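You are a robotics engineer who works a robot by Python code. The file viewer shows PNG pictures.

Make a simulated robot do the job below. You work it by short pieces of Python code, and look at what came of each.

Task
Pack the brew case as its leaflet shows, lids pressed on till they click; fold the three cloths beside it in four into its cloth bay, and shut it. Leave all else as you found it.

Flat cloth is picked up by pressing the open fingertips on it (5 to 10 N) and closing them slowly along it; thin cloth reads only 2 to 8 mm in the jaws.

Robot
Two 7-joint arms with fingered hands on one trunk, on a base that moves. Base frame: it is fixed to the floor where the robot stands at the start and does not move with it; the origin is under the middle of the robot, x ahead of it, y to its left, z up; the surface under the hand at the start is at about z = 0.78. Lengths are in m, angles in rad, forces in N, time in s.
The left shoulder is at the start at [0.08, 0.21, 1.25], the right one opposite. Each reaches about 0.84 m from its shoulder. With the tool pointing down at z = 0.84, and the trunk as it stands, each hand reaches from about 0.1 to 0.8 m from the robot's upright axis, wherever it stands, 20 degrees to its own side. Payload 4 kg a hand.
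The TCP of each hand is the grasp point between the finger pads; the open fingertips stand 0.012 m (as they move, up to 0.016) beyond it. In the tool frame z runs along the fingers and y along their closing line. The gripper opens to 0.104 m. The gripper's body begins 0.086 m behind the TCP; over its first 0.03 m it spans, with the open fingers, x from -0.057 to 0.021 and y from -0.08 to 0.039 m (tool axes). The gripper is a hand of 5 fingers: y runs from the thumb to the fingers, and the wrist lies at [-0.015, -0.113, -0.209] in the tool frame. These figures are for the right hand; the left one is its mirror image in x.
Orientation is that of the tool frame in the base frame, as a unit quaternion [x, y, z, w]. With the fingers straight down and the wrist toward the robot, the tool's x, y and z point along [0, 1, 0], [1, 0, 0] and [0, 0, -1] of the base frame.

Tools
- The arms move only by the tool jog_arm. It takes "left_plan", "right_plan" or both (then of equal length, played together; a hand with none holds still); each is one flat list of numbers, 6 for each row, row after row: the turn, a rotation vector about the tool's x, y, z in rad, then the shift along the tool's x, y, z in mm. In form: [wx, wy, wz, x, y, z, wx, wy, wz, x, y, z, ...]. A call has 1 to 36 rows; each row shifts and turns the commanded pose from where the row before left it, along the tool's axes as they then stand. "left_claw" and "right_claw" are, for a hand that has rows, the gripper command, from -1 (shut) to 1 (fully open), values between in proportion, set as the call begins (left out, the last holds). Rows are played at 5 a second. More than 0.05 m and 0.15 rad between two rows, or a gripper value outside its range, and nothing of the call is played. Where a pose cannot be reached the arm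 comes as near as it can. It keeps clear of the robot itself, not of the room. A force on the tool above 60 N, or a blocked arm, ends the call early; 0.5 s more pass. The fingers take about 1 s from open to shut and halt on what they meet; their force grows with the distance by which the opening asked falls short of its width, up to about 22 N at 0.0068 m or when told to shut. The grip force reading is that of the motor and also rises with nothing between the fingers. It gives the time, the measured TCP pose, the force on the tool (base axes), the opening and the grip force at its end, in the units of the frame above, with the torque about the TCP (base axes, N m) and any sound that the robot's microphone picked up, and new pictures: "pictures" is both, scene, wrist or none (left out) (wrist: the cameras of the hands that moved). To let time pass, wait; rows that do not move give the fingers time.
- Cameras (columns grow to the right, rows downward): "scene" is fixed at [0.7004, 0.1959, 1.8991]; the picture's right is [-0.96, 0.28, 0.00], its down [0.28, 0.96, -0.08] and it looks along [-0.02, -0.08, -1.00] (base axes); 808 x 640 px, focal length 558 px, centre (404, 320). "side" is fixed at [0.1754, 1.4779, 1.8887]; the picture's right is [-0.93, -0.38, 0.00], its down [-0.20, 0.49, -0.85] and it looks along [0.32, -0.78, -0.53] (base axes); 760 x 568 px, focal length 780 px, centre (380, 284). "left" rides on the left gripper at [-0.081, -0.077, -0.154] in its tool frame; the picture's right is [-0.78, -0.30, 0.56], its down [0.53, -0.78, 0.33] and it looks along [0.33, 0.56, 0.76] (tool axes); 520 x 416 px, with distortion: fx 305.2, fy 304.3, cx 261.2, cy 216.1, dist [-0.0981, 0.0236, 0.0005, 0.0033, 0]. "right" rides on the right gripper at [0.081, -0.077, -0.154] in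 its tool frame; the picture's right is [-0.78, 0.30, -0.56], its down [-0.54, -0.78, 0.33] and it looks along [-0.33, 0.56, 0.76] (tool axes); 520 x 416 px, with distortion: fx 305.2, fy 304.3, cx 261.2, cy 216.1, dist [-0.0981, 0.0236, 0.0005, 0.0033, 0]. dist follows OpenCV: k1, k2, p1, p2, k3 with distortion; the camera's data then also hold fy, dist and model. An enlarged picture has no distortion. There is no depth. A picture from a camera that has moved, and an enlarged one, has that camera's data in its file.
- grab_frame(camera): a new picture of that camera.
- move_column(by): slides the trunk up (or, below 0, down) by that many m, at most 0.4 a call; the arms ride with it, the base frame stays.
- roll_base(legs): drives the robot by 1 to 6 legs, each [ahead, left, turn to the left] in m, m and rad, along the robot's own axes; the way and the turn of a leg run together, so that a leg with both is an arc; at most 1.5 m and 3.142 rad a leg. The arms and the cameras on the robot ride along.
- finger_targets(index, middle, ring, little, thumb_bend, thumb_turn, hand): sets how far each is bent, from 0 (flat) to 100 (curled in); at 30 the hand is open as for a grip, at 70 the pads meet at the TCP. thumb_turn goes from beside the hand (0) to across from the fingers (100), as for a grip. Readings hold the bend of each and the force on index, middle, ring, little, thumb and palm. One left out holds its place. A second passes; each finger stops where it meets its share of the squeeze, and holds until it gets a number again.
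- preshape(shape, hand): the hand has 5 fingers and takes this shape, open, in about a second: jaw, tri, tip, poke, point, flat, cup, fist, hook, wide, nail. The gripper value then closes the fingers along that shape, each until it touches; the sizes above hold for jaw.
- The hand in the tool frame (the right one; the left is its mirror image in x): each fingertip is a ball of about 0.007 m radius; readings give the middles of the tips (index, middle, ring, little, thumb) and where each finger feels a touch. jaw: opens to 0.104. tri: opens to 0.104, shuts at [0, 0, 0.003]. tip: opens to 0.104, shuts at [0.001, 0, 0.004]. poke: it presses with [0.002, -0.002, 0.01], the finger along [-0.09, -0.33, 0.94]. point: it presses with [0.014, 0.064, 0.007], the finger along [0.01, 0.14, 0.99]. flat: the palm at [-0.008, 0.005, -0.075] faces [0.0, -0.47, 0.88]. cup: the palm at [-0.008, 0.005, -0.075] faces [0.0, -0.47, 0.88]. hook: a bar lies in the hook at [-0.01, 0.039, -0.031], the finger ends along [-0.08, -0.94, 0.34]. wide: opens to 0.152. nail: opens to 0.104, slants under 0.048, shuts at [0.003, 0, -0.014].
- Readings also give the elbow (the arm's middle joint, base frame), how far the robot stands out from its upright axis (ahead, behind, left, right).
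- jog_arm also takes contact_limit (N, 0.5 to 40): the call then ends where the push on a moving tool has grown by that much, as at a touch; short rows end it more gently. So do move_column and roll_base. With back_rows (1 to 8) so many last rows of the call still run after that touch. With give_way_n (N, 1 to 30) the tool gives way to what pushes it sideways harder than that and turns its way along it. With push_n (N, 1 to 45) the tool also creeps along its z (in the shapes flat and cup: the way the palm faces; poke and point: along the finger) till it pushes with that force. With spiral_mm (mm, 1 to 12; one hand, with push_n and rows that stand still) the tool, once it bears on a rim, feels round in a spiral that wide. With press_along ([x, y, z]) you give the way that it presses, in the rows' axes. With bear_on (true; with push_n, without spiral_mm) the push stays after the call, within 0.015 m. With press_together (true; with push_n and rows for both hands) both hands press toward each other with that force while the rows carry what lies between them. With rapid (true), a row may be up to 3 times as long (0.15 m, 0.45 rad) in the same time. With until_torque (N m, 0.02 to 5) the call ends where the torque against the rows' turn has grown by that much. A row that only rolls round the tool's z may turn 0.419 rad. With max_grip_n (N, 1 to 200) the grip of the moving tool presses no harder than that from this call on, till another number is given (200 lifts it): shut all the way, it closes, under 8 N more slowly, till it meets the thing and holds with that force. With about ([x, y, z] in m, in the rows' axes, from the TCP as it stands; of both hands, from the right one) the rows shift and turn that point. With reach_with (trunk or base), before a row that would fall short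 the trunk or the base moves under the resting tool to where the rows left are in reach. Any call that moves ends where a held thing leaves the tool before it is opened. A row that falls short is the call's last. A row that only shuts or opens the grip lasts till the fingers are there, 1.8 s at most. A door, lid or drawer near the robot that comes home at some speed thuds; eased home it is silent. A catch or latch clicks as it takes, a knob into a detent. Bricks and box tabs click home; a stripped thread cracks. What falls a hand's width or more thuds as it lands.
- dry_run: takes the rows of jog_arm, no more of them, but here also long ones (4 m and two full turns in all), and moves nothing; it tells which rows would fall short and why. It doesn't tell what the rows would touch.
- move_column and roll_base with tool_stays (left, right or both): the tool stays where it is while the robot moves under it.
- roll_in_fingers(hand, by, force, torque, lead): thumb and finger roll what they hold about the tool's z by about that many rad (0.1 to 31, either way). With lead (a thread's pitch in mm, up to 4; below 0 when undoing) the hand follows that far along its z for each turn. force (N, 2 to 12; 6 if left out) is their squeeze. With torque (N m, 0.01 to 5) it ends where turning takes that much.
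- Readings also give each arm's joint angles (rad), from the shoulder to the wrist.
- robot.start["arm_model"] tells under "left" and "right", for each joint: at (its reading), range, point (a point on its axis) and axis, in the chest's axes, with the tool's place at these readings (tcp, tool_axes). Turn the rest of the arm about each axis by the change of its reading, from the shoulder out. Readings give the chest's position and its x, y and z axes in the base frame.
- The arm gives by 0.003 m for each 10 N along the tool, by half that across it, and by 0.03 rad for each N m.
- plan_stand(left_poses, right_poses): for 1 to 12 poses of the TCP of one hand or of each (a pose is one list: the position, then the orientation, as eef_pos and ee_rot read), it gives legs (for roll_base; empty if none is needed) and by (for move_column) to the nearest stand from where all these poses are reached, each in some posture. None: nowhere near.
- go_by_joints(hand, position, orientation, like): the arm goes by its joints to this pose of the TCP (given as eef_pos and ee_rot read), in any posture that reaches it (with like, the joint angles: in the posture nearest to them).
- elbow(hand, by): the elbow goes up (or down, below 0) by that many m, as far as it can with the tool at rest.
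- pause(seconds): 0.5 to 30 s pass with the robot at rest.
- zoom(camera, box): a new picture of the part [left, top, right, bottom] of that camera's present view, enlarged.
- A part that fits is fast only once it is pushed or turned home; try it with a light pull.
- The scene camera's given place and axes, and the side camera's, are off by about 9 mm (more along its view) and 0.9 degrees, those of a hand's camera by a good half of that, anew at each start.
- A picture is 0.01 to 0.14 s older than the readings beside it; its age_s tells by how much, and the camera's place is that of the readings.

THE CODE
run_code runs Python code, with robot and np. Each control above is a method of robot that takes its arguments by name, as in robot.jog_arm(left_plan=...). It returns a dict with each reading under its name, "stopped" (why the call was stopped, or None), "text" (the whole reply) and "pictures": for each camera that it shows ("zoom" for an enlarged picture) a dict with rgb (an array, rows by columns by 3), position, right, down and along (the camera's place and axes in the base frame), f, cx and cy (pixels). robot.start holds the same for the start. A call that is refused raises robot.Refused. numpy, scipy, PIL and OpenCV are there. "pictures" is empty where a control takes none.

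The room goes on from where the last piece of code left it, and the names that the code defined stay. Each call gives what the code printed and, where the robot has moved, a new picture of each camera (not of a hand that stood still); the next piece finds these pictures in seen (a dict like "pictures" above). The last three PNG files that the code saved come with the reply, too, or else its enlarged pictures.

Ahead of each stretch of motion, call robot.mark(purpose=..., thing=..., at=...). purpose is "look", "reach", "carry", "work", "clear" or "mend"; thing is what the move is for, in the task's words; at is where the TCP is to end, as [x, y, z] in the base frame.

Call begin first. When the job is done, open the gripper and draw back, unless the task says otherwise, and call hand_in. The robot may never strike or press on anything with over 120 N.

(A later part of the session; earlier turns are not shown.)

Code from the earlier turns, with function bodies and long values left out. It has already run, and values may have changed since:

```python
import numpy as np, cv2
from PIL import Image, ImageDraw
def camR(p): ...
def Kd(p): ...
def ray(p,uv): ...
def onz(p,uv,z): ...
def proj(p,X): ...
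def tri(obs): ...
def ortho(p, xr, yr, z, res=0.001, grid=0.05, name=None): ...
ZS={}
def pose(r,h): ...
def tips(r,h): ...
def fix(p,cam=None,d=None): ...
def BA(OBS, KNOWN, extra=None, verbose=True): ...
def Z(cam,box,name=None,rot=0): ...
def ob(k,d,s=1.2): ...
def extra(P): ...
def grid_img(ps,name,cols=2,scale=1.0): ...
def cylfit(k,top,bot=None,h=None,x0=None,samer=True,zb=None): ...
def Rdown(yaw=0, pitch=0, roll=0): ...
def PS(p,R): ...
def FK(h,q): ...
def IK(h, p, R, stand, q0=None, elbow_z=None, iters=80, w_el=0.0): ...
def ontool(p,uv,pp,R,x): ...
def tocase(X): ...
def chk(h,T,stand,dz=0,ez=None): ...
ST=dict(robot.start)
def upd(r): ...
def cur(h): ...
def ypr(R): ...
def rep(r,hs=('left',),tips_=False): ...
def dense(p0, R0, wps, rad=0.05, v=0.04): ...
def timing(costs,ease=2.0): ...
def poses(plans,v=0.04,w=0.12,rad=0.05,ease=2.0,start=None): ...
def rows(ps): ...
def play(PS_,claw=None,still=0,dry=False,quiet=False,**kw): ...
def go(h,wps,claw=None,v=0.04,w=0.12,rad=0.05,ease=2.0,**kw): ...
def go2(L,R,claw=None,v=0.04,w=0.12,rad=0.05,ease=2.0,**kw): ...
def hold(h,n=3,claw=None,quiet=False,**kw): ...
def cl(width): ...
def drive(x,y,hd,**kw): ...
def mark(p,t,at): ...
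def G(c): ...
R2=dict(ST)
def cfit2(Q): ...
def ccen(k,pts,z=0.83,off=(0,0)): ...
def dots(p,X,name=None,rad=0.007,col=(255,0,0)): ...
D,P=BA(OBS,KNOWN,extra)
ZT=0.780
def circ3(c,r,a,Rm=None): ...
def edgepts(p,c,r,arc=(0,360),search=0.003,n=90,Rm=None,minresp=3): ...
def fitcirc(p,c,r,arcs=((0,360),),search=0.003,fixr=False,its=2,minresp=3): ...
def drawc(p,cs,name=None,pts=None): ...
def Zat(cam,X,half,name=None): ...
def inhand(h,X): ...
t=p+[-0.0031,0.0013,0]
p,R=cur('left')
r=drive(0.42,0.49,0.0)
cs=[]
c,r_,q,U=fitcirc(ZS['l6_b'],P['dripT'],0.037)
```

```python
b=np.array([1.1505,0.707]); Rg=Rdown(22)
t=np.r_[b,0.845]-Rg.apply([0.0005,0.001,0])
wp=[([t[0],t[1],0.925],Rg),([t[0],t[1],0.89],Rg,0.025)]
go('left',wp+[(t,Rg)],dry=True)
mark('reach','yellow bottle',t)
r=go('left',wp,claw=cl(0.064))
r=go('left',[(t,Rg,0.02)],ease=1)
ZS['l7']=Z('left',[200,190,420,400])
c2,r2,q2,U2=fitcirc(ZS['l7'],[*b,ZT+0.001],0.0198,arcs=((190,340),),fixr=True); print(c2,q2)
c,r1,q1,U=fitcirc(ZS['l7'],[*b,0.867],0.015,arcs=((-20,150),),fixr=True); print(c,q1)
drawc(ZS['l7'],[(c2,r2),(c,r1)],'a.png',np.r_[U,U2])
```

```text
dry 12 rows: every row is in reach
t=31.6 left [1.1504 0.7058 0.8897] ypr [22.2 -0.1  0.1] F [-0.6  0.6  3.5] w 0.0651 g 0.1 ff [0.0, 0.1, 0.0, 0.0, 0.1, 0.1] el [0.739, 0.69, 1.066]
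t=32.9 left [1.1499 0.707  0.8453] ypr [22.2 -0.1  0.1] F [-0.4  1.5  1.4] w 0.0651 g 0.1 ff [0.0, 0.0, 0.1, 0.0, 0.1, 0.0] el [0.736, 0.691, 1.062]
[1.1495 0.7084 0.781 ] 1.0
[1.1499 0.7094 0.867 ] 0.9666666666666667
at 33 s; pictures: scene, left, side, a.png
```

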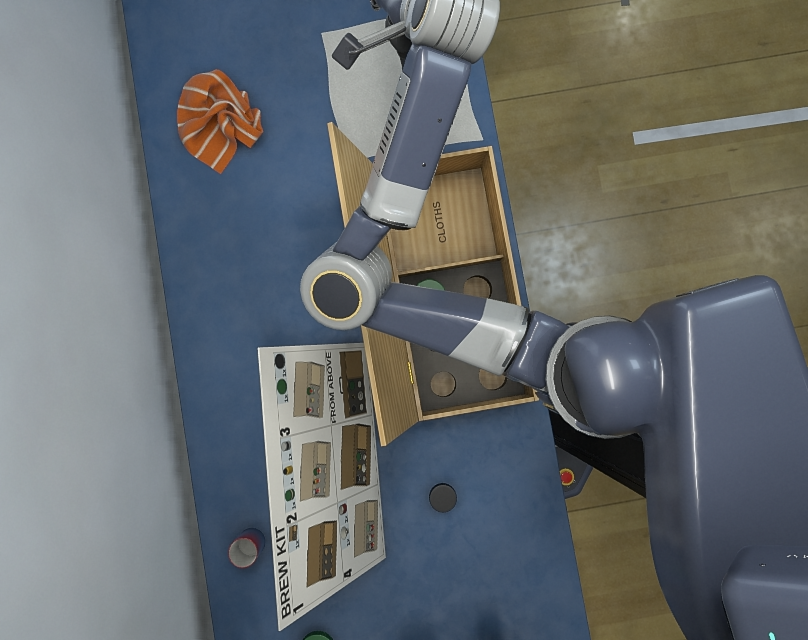

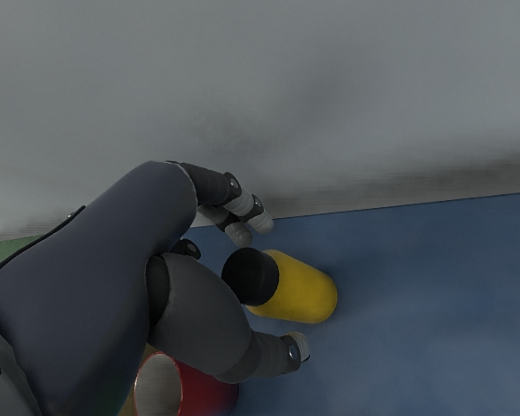

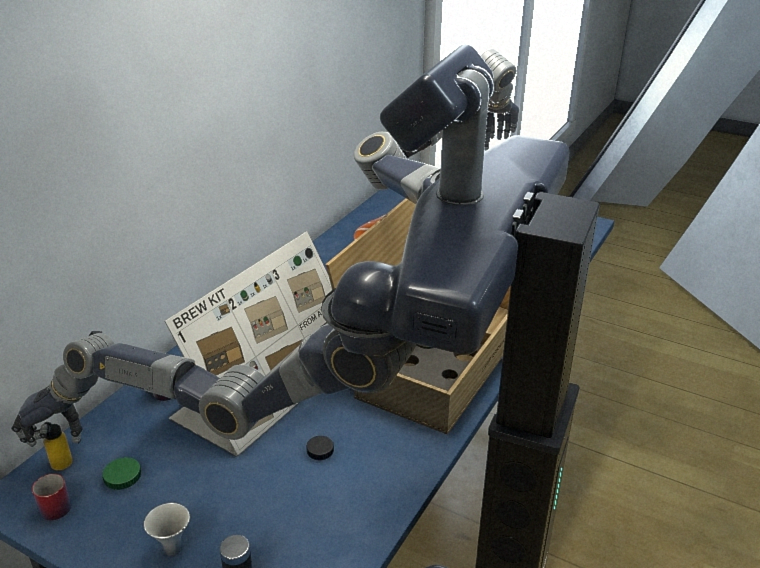

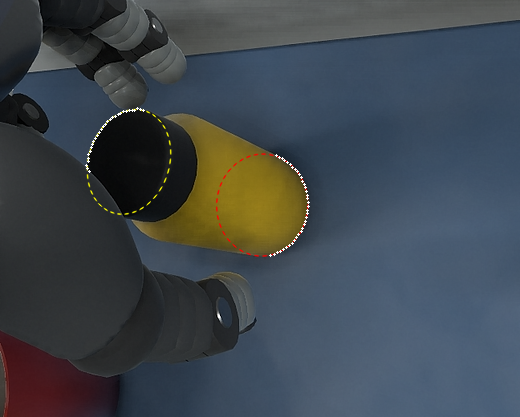

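```python
r=hold('left',1,claw=-1,max_grip_n=14,quiet=True); rep(r,tips_=True)
ZS['l8']=Z('left',[200,190,420,400])
c2,r2,q2,U2=fitcirc(ZS['l8'],c2,0.0198,arcs=((200,340),),fixr=True); print(c2,q2)
c,r1,q1,U=fitcirc(ZS['l8'],c,0.015,arcs=((-20,150),),fixr=True); print(c,q1)
off=inhand('left',[c2[0],c2[1],ZT]); offT=inhand('left',c); print(off,offT)
assert ST['left_grip_width']>0.025
H=P['H2']; mark('carry','yellow bottle',[H[0],H[1],0.855])
p,R=cur('left')
r=go('left',[([p[0]-0.005,p[1],0.96],None,0.03),([0.89,0.73,1.0],Rdown(12))],rad=0.07)
r=drive(0.17,0.20,0.0); rep(r)
```

```text
* left_mean force [-0.24, 1.5, 0.45]
  * right_mean force [-0.73, 0.15, -2.26]
t=34.6 left [1.149  0.7066 0.8443] ypr [22.2 -0.1  0.1] F [-0.1  2.   0.2] w 0.0317 g 14.1 ff [5.0, 5.2, 0.1, 0.1, 10.2, 0.1] el [0.735, 0.691, 1.061]
   tips [[-0.0092, 0.0215, 0.0039], [0.009, 0.0222, 0.0047], [0.0245, -0.0064, -0.0564], [0.0362, -0.008, -0.0627], [0.0003, -0.0262, 0.003]] bend [58.0, 58.0, 96.0, 97.0, 56.0, 100.0] q [-0.031, 0.958, -0.007, 0.525, -0.316, -0.908, 0.55]
[1.1485 0.7078 0.781 ] 1.0
[1.1482 0.7086 0.867 ] 1.0
[0.0012 0.     0.0643] [ 0.0022 -0.     -0.0227]
t=37.5 left [0.8893 0.7315 0.9991] ypr [11.7  0.1  0.2] F [ 1.7 -1.  -0.2] w 0.0308 g 14.7 ff [7.0, 7.1, 0.1, 0.1, 13.4, 0.0] el [0.597, 0.702, 0.965]
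   off target left [-0.7  1.5 -0.9]
base [0.1647, 0.1973, -0.003] None
t=40.3 left [0.6323 0.4426 1.0004] ypr [11.9  0.1  0.2] F [-0.5  0.9 -0.1] w 0.031 g 13.7 ff [7.9, 7.9, 0.1, 0.1, 14.1, 0.0] el [0.342, 0.413, 0.966]
at 40 s; pictures: scene, right, left, side, 087_zoom.png
```

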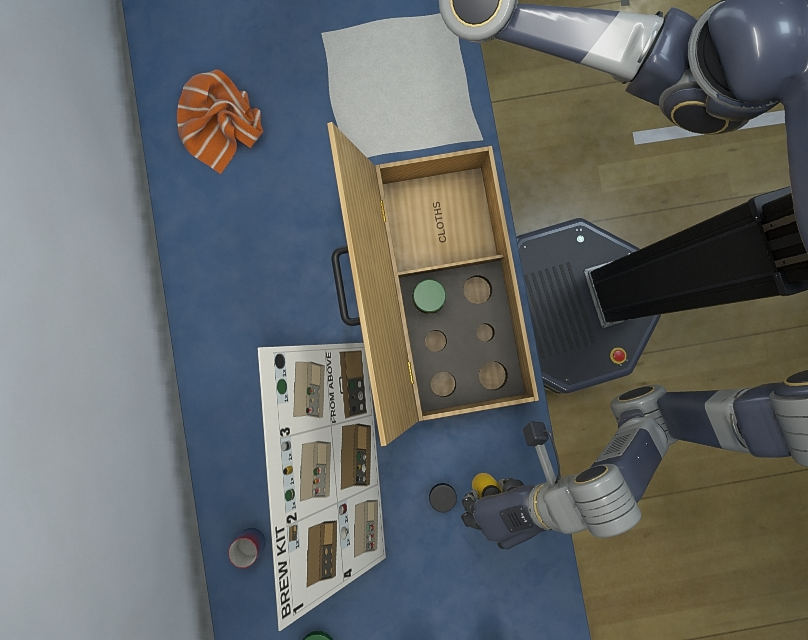

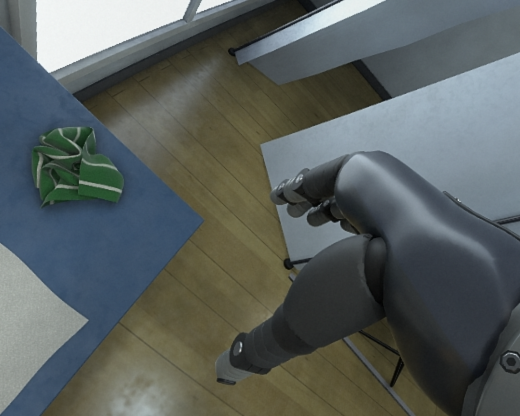

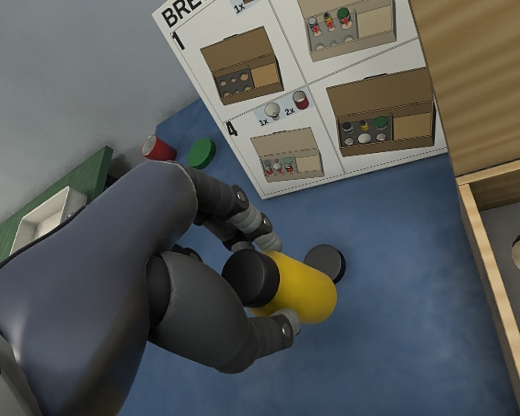

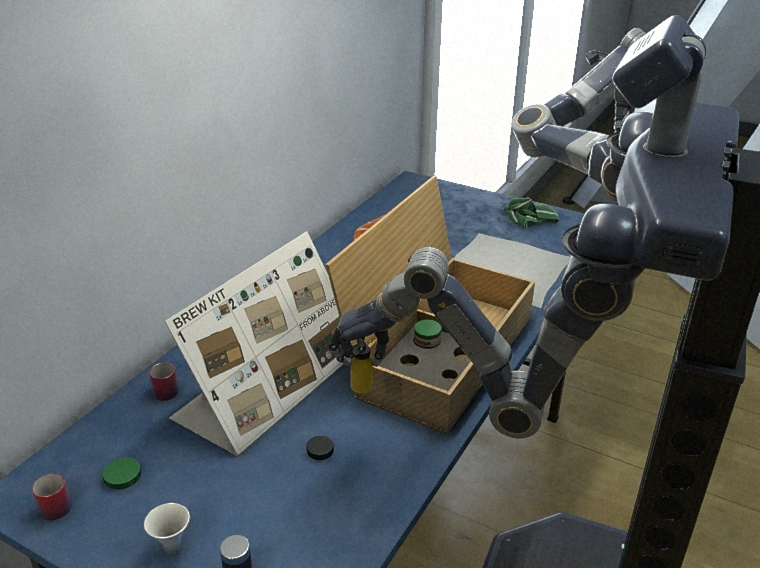

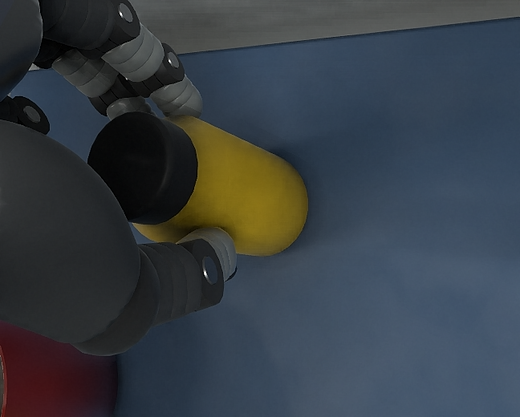

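```python
def hover_check(H,rh,off,rb,offT=None,rt=None,name='a.png',barc=(180,320),harc=(150,340)):
    z=Z('left',[190,190,430,400]); p,R=cur('left'); y=ypr(R)[0]; cs=[]; Us=[]
    cb,_,qb,U=fitcirc(z,p+R.apply(off)+[0,0,0.001],rb,arcs=((y+barc[0],y+barc[1]),),fixr=True); cs.append((cb,rb)); Us.append(U)
    ch,r_,qh,U=fitcirc(z,H,rh,arcs=((y+harc[0],y+harc[1]),),fixr=True); cs.append((ch,rh)); Us.append(U)
    print('bottom',cb,'(pred',p+R.apply(off),')',round(qb,2),'hole',ch,'(pred',H,')',round(qh,2))
    if offT is not None:
        ct,_,qt,U=fitcirc(z,p+R.apply(offT),rt,arcs=((y-40,y+130),),fixr=True); cs.append((ct,rt)); Us.append(U); print('top',ct,'(pred',p+R.apply(offT),')',round(qt,2))
    Image.fromarray(drawc(z,cs,pts=np.concatenate(Us))).resize((1040,832),Image.LANCZOS).save(name)
    return cb,ch
H=P['H2']; Rp=Rdown(13)
t=np.array([H[0],H[1],H[2]+0.03])-Rp.apply(off)
r=go('left',[([t[0],t[1]+0.01,0.985],Rp),(t,Rp,0.025)],rad=0.06)
cb,ch=hover_check(H,0.0213,off,0.0198,offT,0.015)
```

```text
t=43.0 left [0.6295 0.1861 0.9082] ypr [13.1 -0.1 -0.4] F [-1.9  1.8  1.3] w 0.0308 g 14.1 ff [7.6, 8.3, 0.1, 0.0, 14.3, 0.0] el [0.333, 0.366, 0.966]
bottom [0.6292 0.1876 0.8449] (pred [0.6292 0.1868 0.8439] ) 1.0 hole [0.6298 0.1879 0.8134] (pred [0.6291 0.1869 0.8134] ) 0.96
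top [0.6288 0.1886 0.9309] (pred [0.629  0.1884 0.9309] ) 1.0
at 43 s; pictures: scene, left, side, a.png
```

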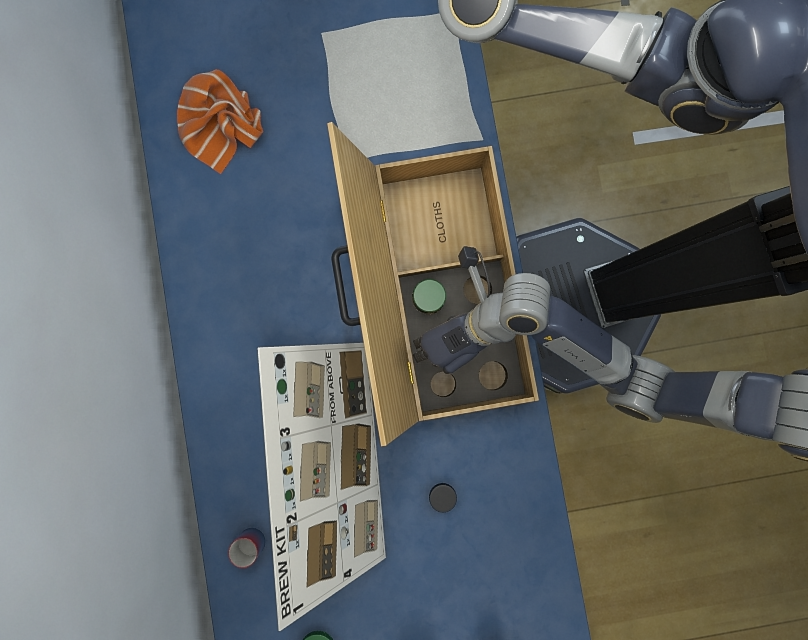

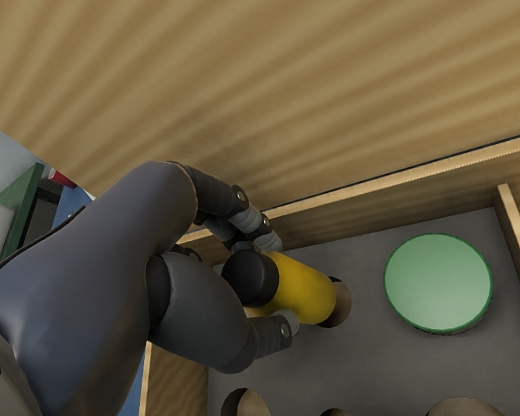

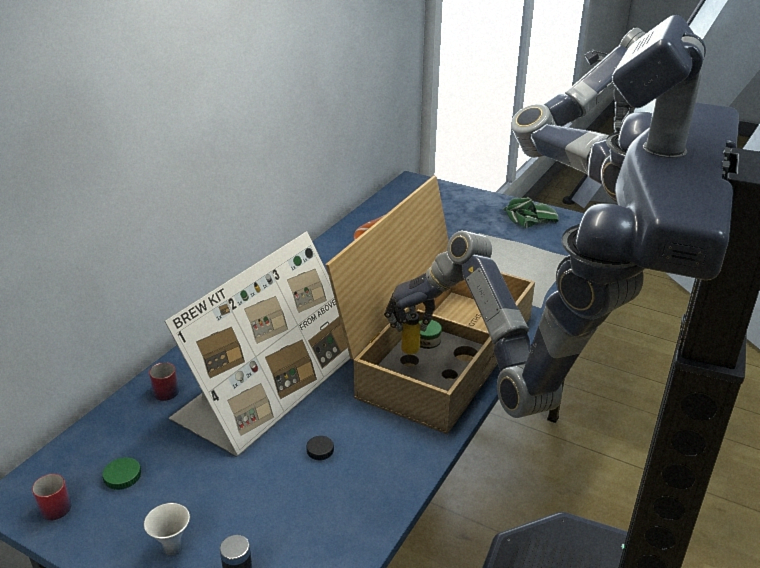

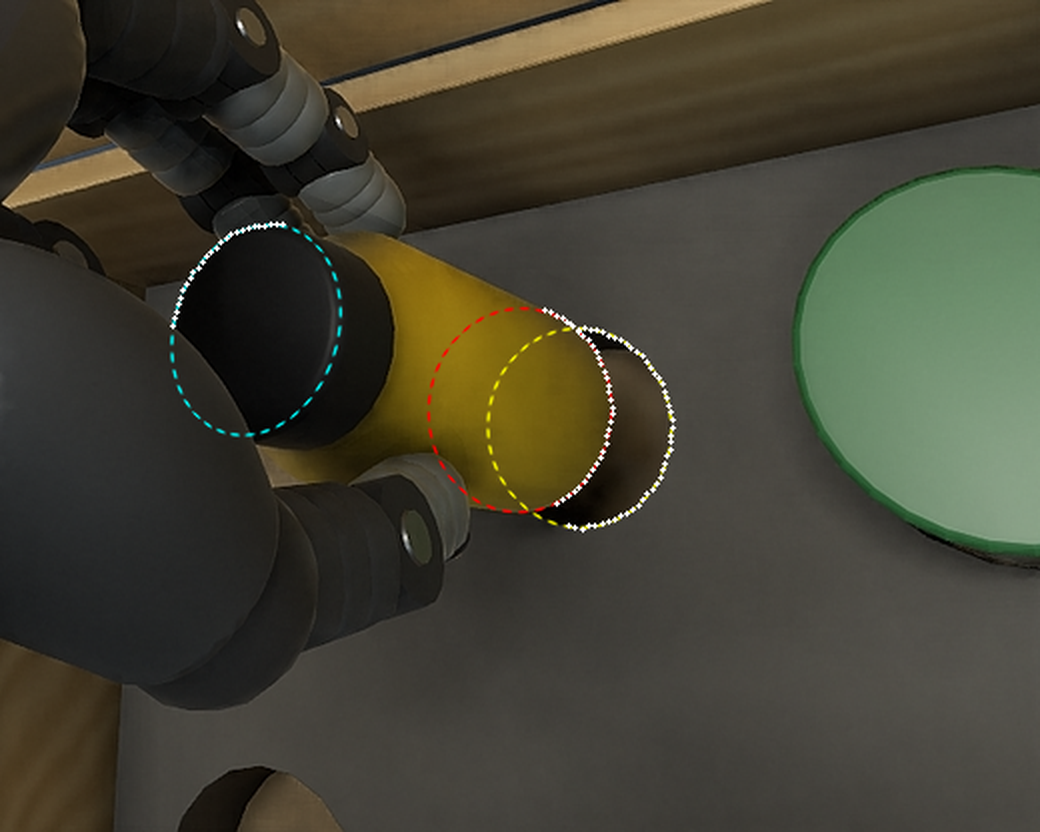

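```python
def insert(cb,ch,zend,lim=7,h='left'):
    p,R=cur(h); t=p+np.r_[(ch-cb)[:2],0]
    zmid=p[2]-(cb[2]-ch[2])+0.008
    r=go(h,[([t[0],t[1],zmid],None,0.01,0.003),([t[0],t[1],zend],None,0.006)],ease=1,contact_limit=lim); return r
r=insert(cb,ch,0.8523)
assert cur('left')[0][2]<0.8555 and abs(ST['left_contact_force'][0])<6
mark('clear','yellow bottle',[0.63,0.19,0.96])
r=hold('left',1,claw=cl(0.05),quiet=True)
p,R=cur('left')
mark('reach','grinder',[0.70,0.795,0.94])
r=go('left',[([p[0],p[1],0.965],None,0.03)],ease=1.5,quiet=True) if False else None
r=go('left',[([p[0],p[1],0.965],None,0.03),([0.63,0.42,0.97],Rdown(20)),([0.698,0.795,0.935],Rdown(30))],rad=0.06)
Zat('scene',[0.63,0.187,0.85],0.06,'b.png')
ZS['l9']=Z('left',[230,215,400,390],'a.png')
```

```text
t=46.2 left [0.6304 0.1864 0.8524] ypr [13.1  0.1  0.1] F [ 1.3  0.6 -0.4] w 0.031 g 14.1 ff [7.8, 8.6, 0.1, 0.0, 14.2, 0.0] el [0.315, 0.377, 0.96]
t=53.0 left [0.7038 0.7953 0.9327] ypr [29.7 -0.5 -0.3] F [ 2.9  1.5 -1.6] w 0.0502 g 0.1 ff [0.0, 0.1, 0.1, 0.0, 0.0, 0.1] el [0.423, 0.531, 1.041]
   off target left [ 5.8  0.3 -2.3]
at 53 s; pictures: scene, left, side, b.png, a.png
```

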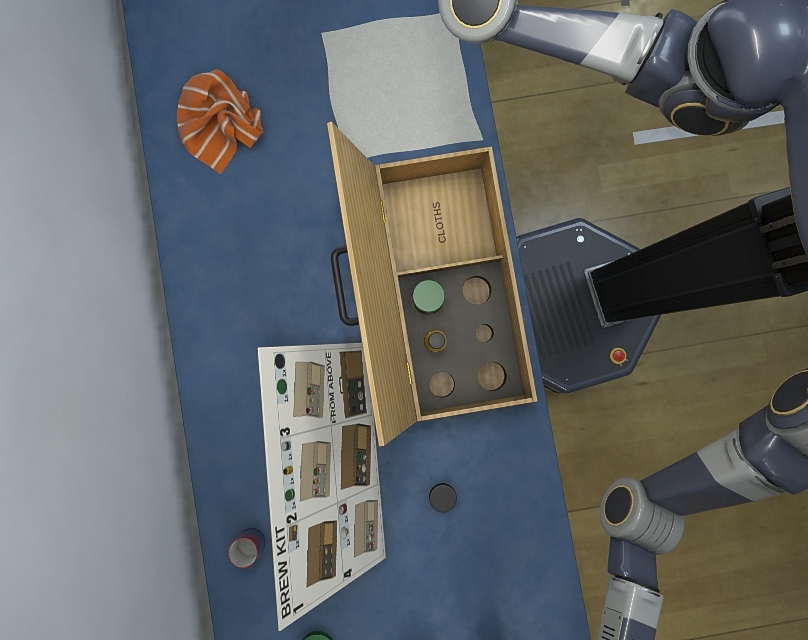

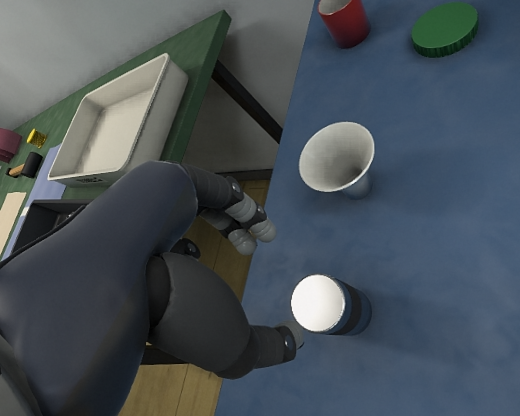

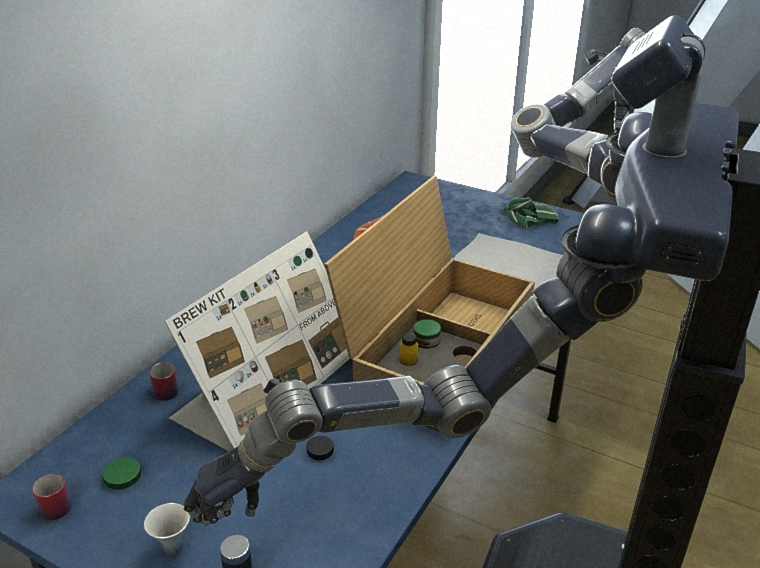

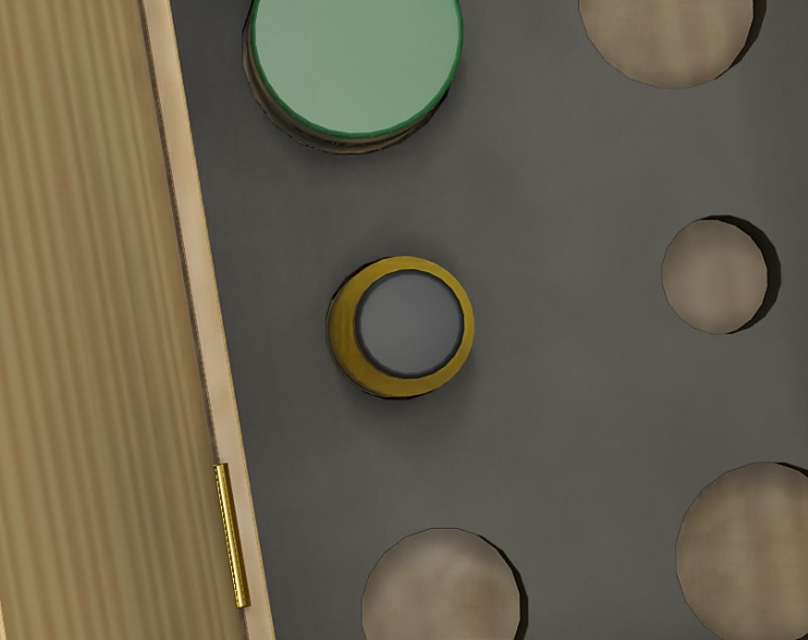

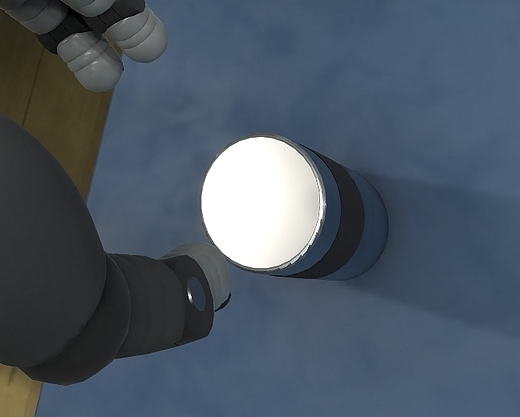

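```python
RH=dict(H1=0.0246,H2=0.0213,H3=0.0323,H4=0.028,H5=0.018,H6=0.028)
def holes(p,names,ref):
    out={}
    for n in names:
        best=None
        for rr in [RH[n]]:
            q=fix(p); az=np.degrees(np.arctan2(*(q['position'][:2]-ref[n][:2])[::-1]))
            c,r_,qq,U=fitcirc(p,ref[n],rr,arcs=((az-85,az+85),),fixr=True,search=0.005,its=3)
        out[n]=c; print(n,c,((c-ref[n])*1000).round(1),round(qq,2))
    return out
print('old'); H0=holes(ZS['sc_case1'],['H1','H4','H5','H6'],P)
z=Z('scene',[370,255,570,425]); print('new'); H1_=holes(z,['H1','H4','H5','H6'],P)
ZS['sd9']=Z('side',[200,515,275,568])
u1=ccen('l9',[(201,205),(262,134),(326,200),(268,272)],0.85); u2=ccen('sd_b',[(380,485),(405,437),(455,420),(497,436),(511,467),(485,510),(430,526),(393,513)],0.85)
gT,e=tri([(fix(ZS['l9']),u1),(fix(ZS['sd_b']),u2)]); print(gT,e)
c,r_,q,U=fitcirc(ZS['l9'],[gT[0],gT[1],ZT+.001],0.023,arcs=((210,350),),fixr=True,minresp=1.5); print(c,q)
ct,rt,q,U2=fitcirc(ZS['l9'],gT,0.023,arcs=((0,160),)); print(ct,rt,q)
drawc(ZS['l9'],[(c,r_),(ct,rt)],'a.png',np.r_[U,U2])
```

```text
old
H1 [0.6396 0.2707 0.8134] [ 0.2 -0.1  0. ] 0.86
H4 [0.5424 0.283  0.8134] [ 0.2 -0.1  0. ] 0.98
H5 [0.5315 0.1986 0.8134] [-0.4 -0.5  0. ] 0.88
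H6 [0.5213 0.1146 0.8134] [ 0.2 -0.1  0. ] 0.68
new
H1 [0.642  0.2714 0.8134] [2.6 0.5 0. ] 0.82
H4 [0.5451 0.2833 0.8134] [3.  0.2 0. ] 0.93
H5 [0.5337 0.1991 0.8134] [1.8 0.  0. ] 0.9
H6 [0.5231 0.115  0.8134] [2.  0.4 0. ] 0.9
[0.6999 0.7975 0.8557] [0.42919510781169445, 0.3937880175658802]
[0.7002 0.797  0.781 ] 1.0
[0.7    0.7986 0.8557] 0.02179897550990665 1.0
at 53 s; pictures: a.png
```

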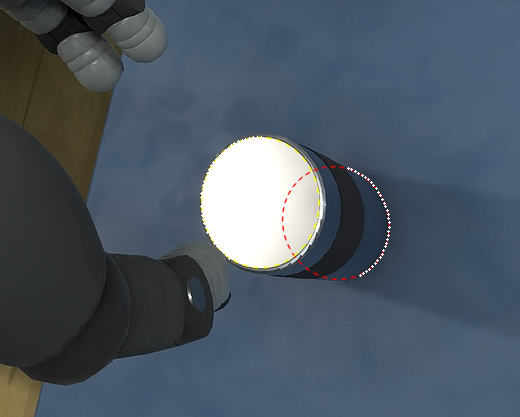

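```python
for n in ['H1','H4','H5','H6']: P[n+'n']=H1_[n]
pL,RL=pose(R2,'left'); a=fix(ZS['sd2_h'])
for n,u,x in [('lPIP',(240,373),0.049),('lDIP',(322,374),0.046),('lMCP',(228,262),0.049),('mPIP',(110,267),0.019),('mDIP',(115,351),0.018),('rPIP~',(212,352),0.03),('thIP',(556,364),0.009),('thMCP',(530,262),0.005)]:
    print(n,ontool(a,u,pL,RL,x))
z=Z('side',[175,440,295,530],'a.png'); pL,RL=cur('left'); ZS['sd9h']=z
print(ST['left_fingertips'])
dots(z,tips(ST,'left'),'a.png')
```

```text
lPIP [ 0.049   0.019  -0.0406]
lDIP [ 0.046  -0.0016 -0.0411]
lMCP [ 0.049   0.0195 -0.0767]
mPIP [ 0.019   0.0633 -0.0435]
mDIP [ 0.018   0.0648 -0.0139]
rPIP~ [ 0.03    0.0334 -0.029 ]
thIP [ 0.009  -0.0522 -0.0214]
thMCP [ 0.005  -0.0453 -0.0512]
[[-0.0079, 0.0317, 0.0041], [0.0089, 0.032, 0.004], [0.0249, -0.0066, -0.0551], [0.036, -0.0084, -0.0624], [-0.0001, -0.0333, 0.0024]]
at 53 s; pictures: a.png
```

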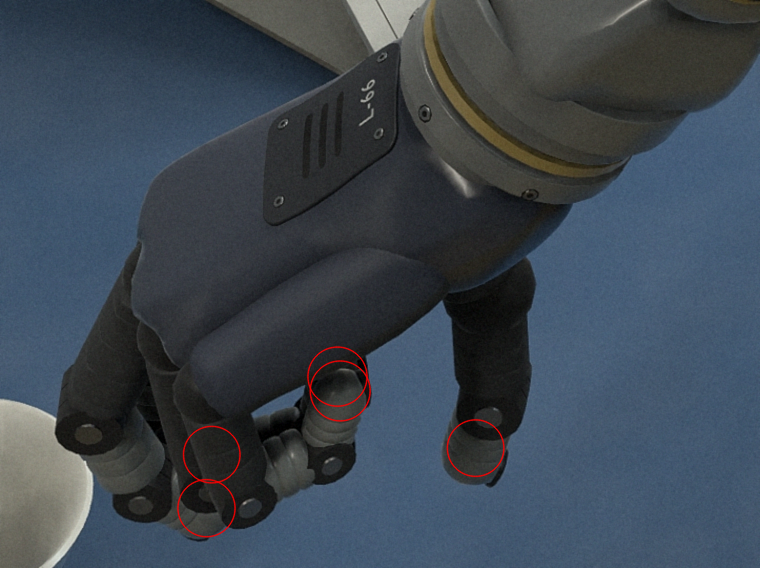

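```python
a=fix(ZS['sd9h'])
for n,u,x in [('lPIP',(250,506),0.049),('lDIP',(333,466),0.046),('mPIP',(88,434),0.019),('mDIP',(140,505),0.018),('rPIP',(203,492),0.035),('thIP',(487,417),0.009),('thMCP',(492,305),0.0)]:
    print(n,ontool(a,u,pL,RL,x))
def handpts(ty,h='left'):
    # spheres (x,y,z,r) in the tool frame for shape tri, tips at +-ty
    k=(0.059-ty)/0.027
    mP=np.array([.010,.0635-.008*k,-.0425+.006*k]); mD=np.array([.0095,.065-.021*k,-.014+.003*k]); mT=np.array([.009,ty,.004]); mM=np.array([.011,.031,-.076])
    iP=np.array([-.008,.0444-.004*k,-.0378]); iD=np.array([-.008,.0533-.018*k,-.0125]); iT=np.array([-.008,ty,.004]); iM=np.array([-.008,.03,-.075])
    tT=np.array([0,-ty,.003]); tI=np.array([0,-.053+.018*k,-.02]); tM=np.array([0,-.044+.006*k,-.052]); tB=np.array([0,-.037,-.08])
    ch=[([mM,mP,mD,mT],[.0105,.0105,.009,.0075]),([iM,iP,iD,iT],[.0105,.01,.009,.0075]),([tB,tM,tI,tT],[.018,.014,.011,.008]),
        ([np.array(v) for v in [(.028,.027,-.077),(.027,.024,-.031),(.026,-.002,-.034)]],[.01,.01,.009]),([np.array(v) for v in [(.046,.02,-.077),(.041,.016,-.04),(.038,-.004,-.044)]],[.01,.0095,.009])]
    S=[]
    for pts,rs in ch:
        for i in range(len(pts)-1):
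            for t in np.linspace(0,1,5): S.append(np.r_[pts[i]*(1-t)+pts[i+1]*t,rs[i]*(1-t)+rs[i+1]*t])
    S=np.array(S)
    if h=='right': S[:,0]*=-1
    return S
def boxd(X,lo,hi): return np.linalg.norm(np.maximum(0,np.maximum(np.array(lo)-X,X-np.array(hi))),axis=1)+np.minimum(0,np.max(np.maximum(np.array(lo)-X,X-np.array(hi)),axis=1))
HC=dict(H1=(.1595,.4235),H2=(.1595,.3385),H3=(.1595,.2535),H4=(.0615,.4235),H5=(.0615,.3385),H6=(.0615,.2535))
def clear(hole,z,ty,yaw,pitch=0,items=(),h='left',roll=0):
    S=handpts(ty,h); R=Rdown(yaw,pitch,roll); X=R.apply(S[:,:3])+[*HC[hole],z]; r=S[:,3]
    d=dict(back=boxd(X,[.2105,0,.7],[.22,.48,.884]),front=boxd(X,[0,0,.7],[.008,.48,.884]),left=boxd(X,[0,.4688,.7],[.22,.477,.884]),div=boxd(X,[0,.199,.7],[.22,.2052,.851]))
    d['lid']=np.where(X[:,2]>.884,(.2195+(X[:,2]-.884)*.263-X[:,0])*.967,1)
    for n,rr,zt in items:
        dr=np.linalg.norm(X[:,:2]-HC[n],axis=1)-rr; dz=X[:,2]-zt; d[n]=np.hypot(np.maximum(dr,0),np.maximum(dz,0))+np.minimum(0,np.maximum(dr,dz))
    m={k:(v-r).min() for k,v in d.items()}; k=min(m,key=m.get); return '%s %.1f'%(k,m[k]*1000)
print('check H2',clear('H2',.852,.032,20),clear('H2',.852,.022,20),'H3',clear('H3',.835,.042,40))
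for z,ty in [(.856,.033),(.866,.035)]:
    print('H1',z)
    for pitch in [0,8,15]: print(pitch,[(y,clear('H1',z,ty,y,pitch,[('H2',.02,.877)])) for y in [-120,-100,-80,-65,-50,-35,-20,0,20,40]])
```

```text
lPIP [ 0.049   0.0141 -0.041 ]
lDIP [ 0.046  -0.0057 -0.0484]
mPIP [ 0.019   0.0541 -0.0373]
mDIP [ 0.018   0.0455 -0.0097]
rPIP [ 0.035   0.0269 -0.0314]
thIP [ 0.009  -0.0382 -0.0183]
thMCP [ 0.     -0.0419 -0.0472]
check H2 back -5.5 back -5.0 H3 back 2.1
H1 0.856
0 [(-120, 'left 2.1'), (-100, 'left -2.2'), (-80, 'left -2.2'), (-65, 'left 0.6'), (-50, 'back -0.5'), (-35, 'back -7.1'), (-20, 'back -9.3'), (0, 'back -9.0'), (20, 'back -5.0'), (40, 'left -5.8')]
8 [(-120, 'left -2.9'), (-100, 'left -7.5'), (-80, 'left -7.5'), (-65, 'left -4.5'), (-50, 'left 1.2'), (-35, 'back -1.9'), (-20, 'back -4.9'), (0, 'back -4.5'), (20, 'back 1.3'), (40, 'left -1.3')]
15 [(-120, 'left -7.0'), (-100, 'left -11.5'), (-80, 'left -11.5'), (-65, 'left -8.0'), (-50, 'left -3.3'), (-35, 'back 2.3'), (-20, 'back -0.5'), (0, 'back 0.3'), (20, 'back 6.1'), (40, 'left 2.0')]
H1 0.866
0 [(-120, 'left 2.4'), (-100, 'left -1.9'), (-80, 'left -1.9'), (-65, 'left 0.9'), (-50, 'back 2.5'), (-35, 'back -3.9'), (-20, 'back -7.6'), (0, 'back -7.2'), (20, 'back -1.0'), (40, 'left -2.8')]
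8 [(-120, 'left -0.9'), (-100, 'left -5.0'), (-80, 'left -5.0'), (-65, 'left -2.4'), (-50, 'left 2.9'), (-35, 'back 0.3'), (-20, 'back -2.9'), (0, 'back -2.3'), (20, 'back 3.5'), (40, 'left 0.5')]
15 [(-120, 'left -4.0'), (-100, 'left -9.2'), (-80, 'left -9.2'), (-65, 'left -5.8'), (-50, 'left -0.2'), (-35, 'back 3.3'), (-20, 'back 0.8'), (0, 'back 1.4'), (20, 'back 6.7'), (40, 'left 3.2')]
at 53 s; pictures: none, as the robot has not moved
```

```python
b=np.array([0.700,0.7977]); Rg=Rdown(26)
t=np.r_[b,0.848]-Rg.apply([0.001,0.0005,0])
r=go('left',[([t[0],t[1],0.885],Rg,0.025,0.01),(t,Rg,0.02)],claw=cl(0.07))
r=hold('left',1,claw=-1,max_grip_n=16,quiet=True); rep(r,tips_=True)
z=Z('left',[200,190,420,400])
c2,r2,q2,U2=fitcirc(z,[*b,ZT+.001],0.023,arcs=((210,350),),fixr=True,minresp=1.5); print(c2,q2)
c,r1,q1,U=fitcirc(z,[*b,0.8555],0.0225,arcs=((-10,150),),fixr=True); print(c,q1)
drawc(z,[(c2,r2),(c,r1)],'b.png',np.r_[U,U2])
off=inhand('left',[c2[0],c2[1],ZT]); offT=inhand('left',c); print(off,offT)
assert ST['left_grip_width']>0.03 and np.abs(off[:2]).max()<0.004
H=P['H1n']; Rp=Rdown(-62)
t=np.array([H[0],H[1],H[2]+0.03])-Rp.apply(off)
p,R=cur('left')
wp=[([p[0],p[1]-0.01,0.96],None,0.03),([0.64,0.45,0.985],Rdown(-35)),([t[0],t[1],0.985],Rp),(t,Rp,0.025)]
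go('left',wp,dry=True)
mark('carry','grinder',[H[0],H[1],0.857])
r=go('left',wp,rad=0.06)
cb,ch=hover_check(H,0.0246,off,0.023,offT,0.0225)
```

```text
t=55.3 left [0.6997 0.7972 0.848 ] ypr [26.   0.1  0.2] F [ 1.6 -0.8 -2.8] w 0.0706 g 0.0 ff [0.0, 0.0, 0.0, 0.0, 0.0, 0.1] el [0.405, 0.525, 1.023]
  * left_mean force [2.05, -0.44, -2.41]
  * right_mean force [0.99, 0.79, -2.84]
t=57.0 left [0.6997 0.7974 0.8481] ypr [26.   0.1  0.2] F [ 1.6 -0.2 -2.2] w 0.0398 g 16.2 ff [3.8, 4.5, 0.0, 0.0, 8.1, 0.1] el [0.405, 0.525, 1.023]
   tips [[-0.0086, 0.0249, 0.0039], [0.009, 0.0257, 0.0037], [0.0248, -0.0064, -0.0576], [0.0355, -0.0077, -0.0631], [0.0001, -0.03, 0.0028]] bend [56.0, 56.0, 96.0, 97.0, 53.0, 100.0] q [0.656, 0.777, 0.318, 0.874, 0.084, -1.04, -0.518]
[0.6988 0.7967 0.781 ] 0.9411764705882353
[0.6984 0.7981 0.8555] 0.8928571428571429
[-0.0005 -0.0013  0.0681] [ 0.0012 -0.0008 -0.0074]
dry 22 rows: every row is in reach
t=61.8 left [0.6443 0.2699 0.9124] ypr [-61.8   0.4   0. ] F [ 0.4 -1.4 -3.5] w 0.0361 g 15.9 ff [7.2, 8.2, 0.1, 0.0, 15.0, 0.1] el [0.345, 0.41, 0.966]
   off target left [ 1.2 -0.6  0.9]
bottom [0.6431 0.2709 0.8453] (pred [0.6435 0.2704 0.8443] ) 0.94 hole [0.6426 0.2718 0.8134] (pred [0.642  0.2714 0.8134] ) 0.98
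top [0.6455 0.2708 0.9198] (pred [0.6449 0.2712 0.9198] ) 0.93
at 62 s; pictures: scene, left, side, b.png, a.png
```

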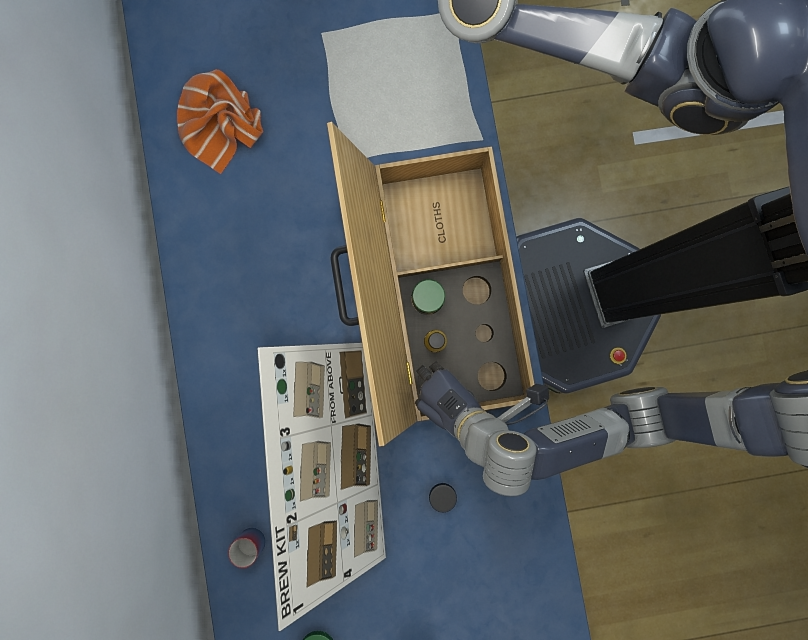

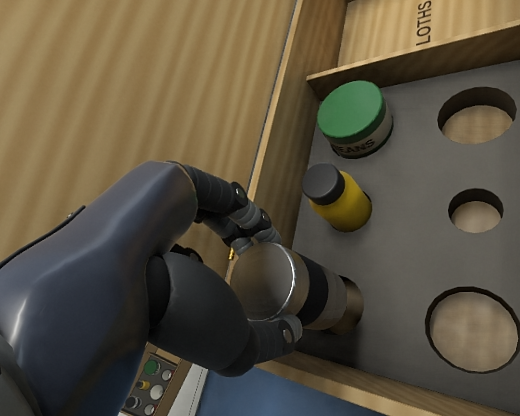

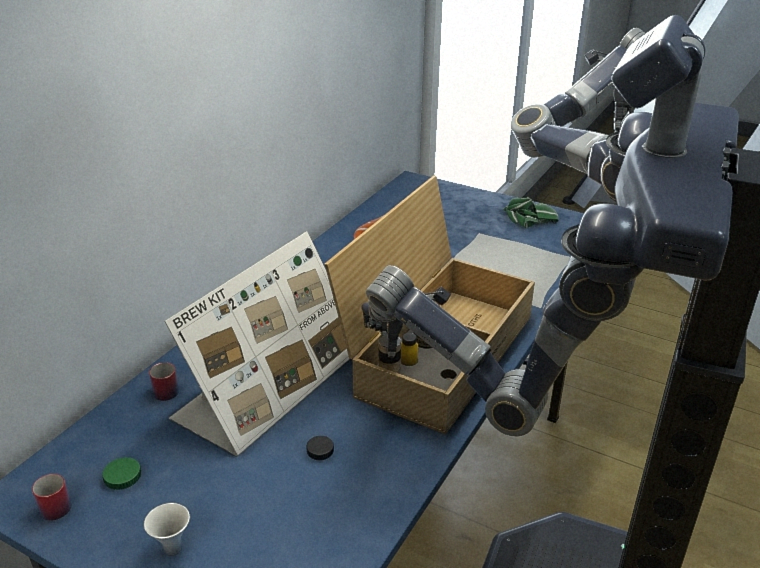

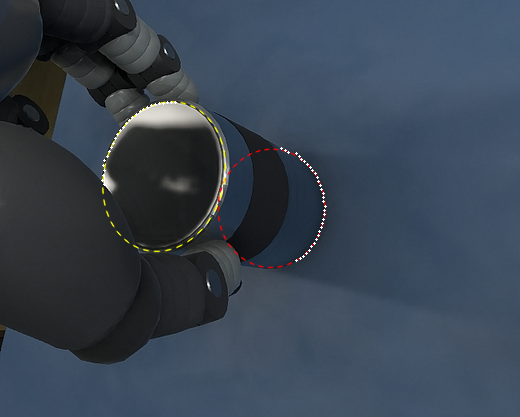

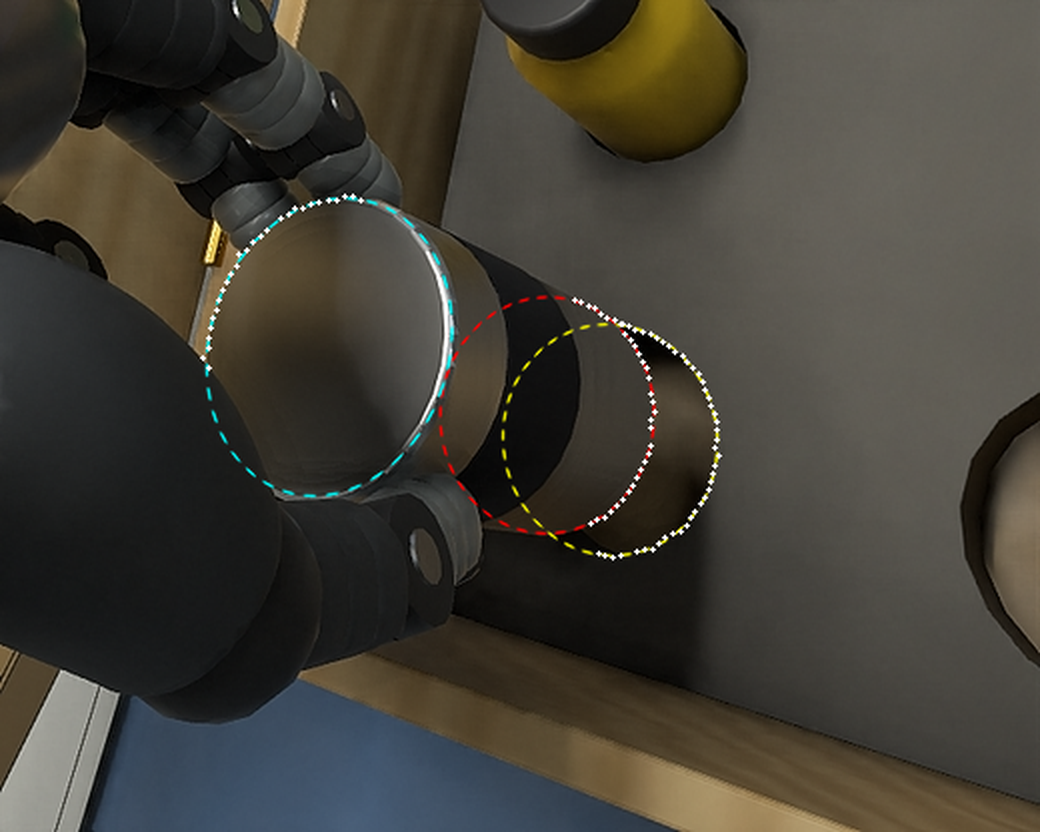

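```python
r=insert(cb,ch,0.8562)
assert cur('left')[0][2]<0.8595
mark('clear','grinder',[0.64,0.28,0.96])
r=hold('left',1,claw=cl(0.052),quiet=True); rep(r,tips_=True)
p,R=cur('left')
mark('reach','green lid',[0.90,0.72,0.96])
r=go('left',[([p[0],p[1],0.95],None,0.03),([0.645,0.44,0.965],Rdown(0))],rad=0.05)
z=Z('scene',[370,255,570,425],'a.png'); holes(z,['H4','H5','H6'],{n:P[n+'n'] for n in ['H4','H5','H6']}); ZS['sc_3']=z
```

```text
t=64.5 left [0.6439 0.2705 0.8571] ypr [-61.8   0.5  -0. ] F [ 0.4  2.8 -1.9] w 0.0363 g 16.2 ff [7.8, 8.0, 0.0, 0.0, 15.8, 0.1] el [0.321, 0.411, 0.959]
  * left_mean force [1.0, 2.17, -0.79]
  * right_mean force [-1.08, 1.34, -1.86]
t=66.0 left [0.6436 0.2708 0.8573] ypr [-61.8   0.5  -0. ] F [ 1.2  2.  -0.4] w 0.0519 g 0.0 ff [0.0, 0.0, 0.1, 0.1, 0.0, 0.0] el [0.321, 0.411, 0.959]
   tips [[-0.0088, 0.0326, 0.0043], [0.0094, 0.0326, 0.0054], [0.0257, -0.006, -0.0555], [0.0369, -0.0077, -0.0635], [0.0, -0.0336, 0.0026]] bend [50.0, 50.0, 96.0, 98.0, 49.0, 100.0] q [-0.01, 0.321, -0.089, 1.548, 0.559, -1.473, -0.916]
t=69.2 left [0.6453 0.4398 0.9661] ypr [0.2 0.  0.2] F [ 1.5  0.3 -1.1] w 0.0519 g 0.0 ff [0.1, 0.1, 0.1, 0.0, 0.0, 0.1] el [0.324, 0.417, 0.96]
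H4 [0.5451 0.2834 0.8134] [-0.1  0.1  0. ] 0.86
H5 [0.5337 0.1992 0.8134] [0. 0. 0.] 0.9
H6 [0.5231 0.1151 0.8134] [0.  0.1 0. ] 0.83
at 69 s; pictures: scene, left, side, a.png
```

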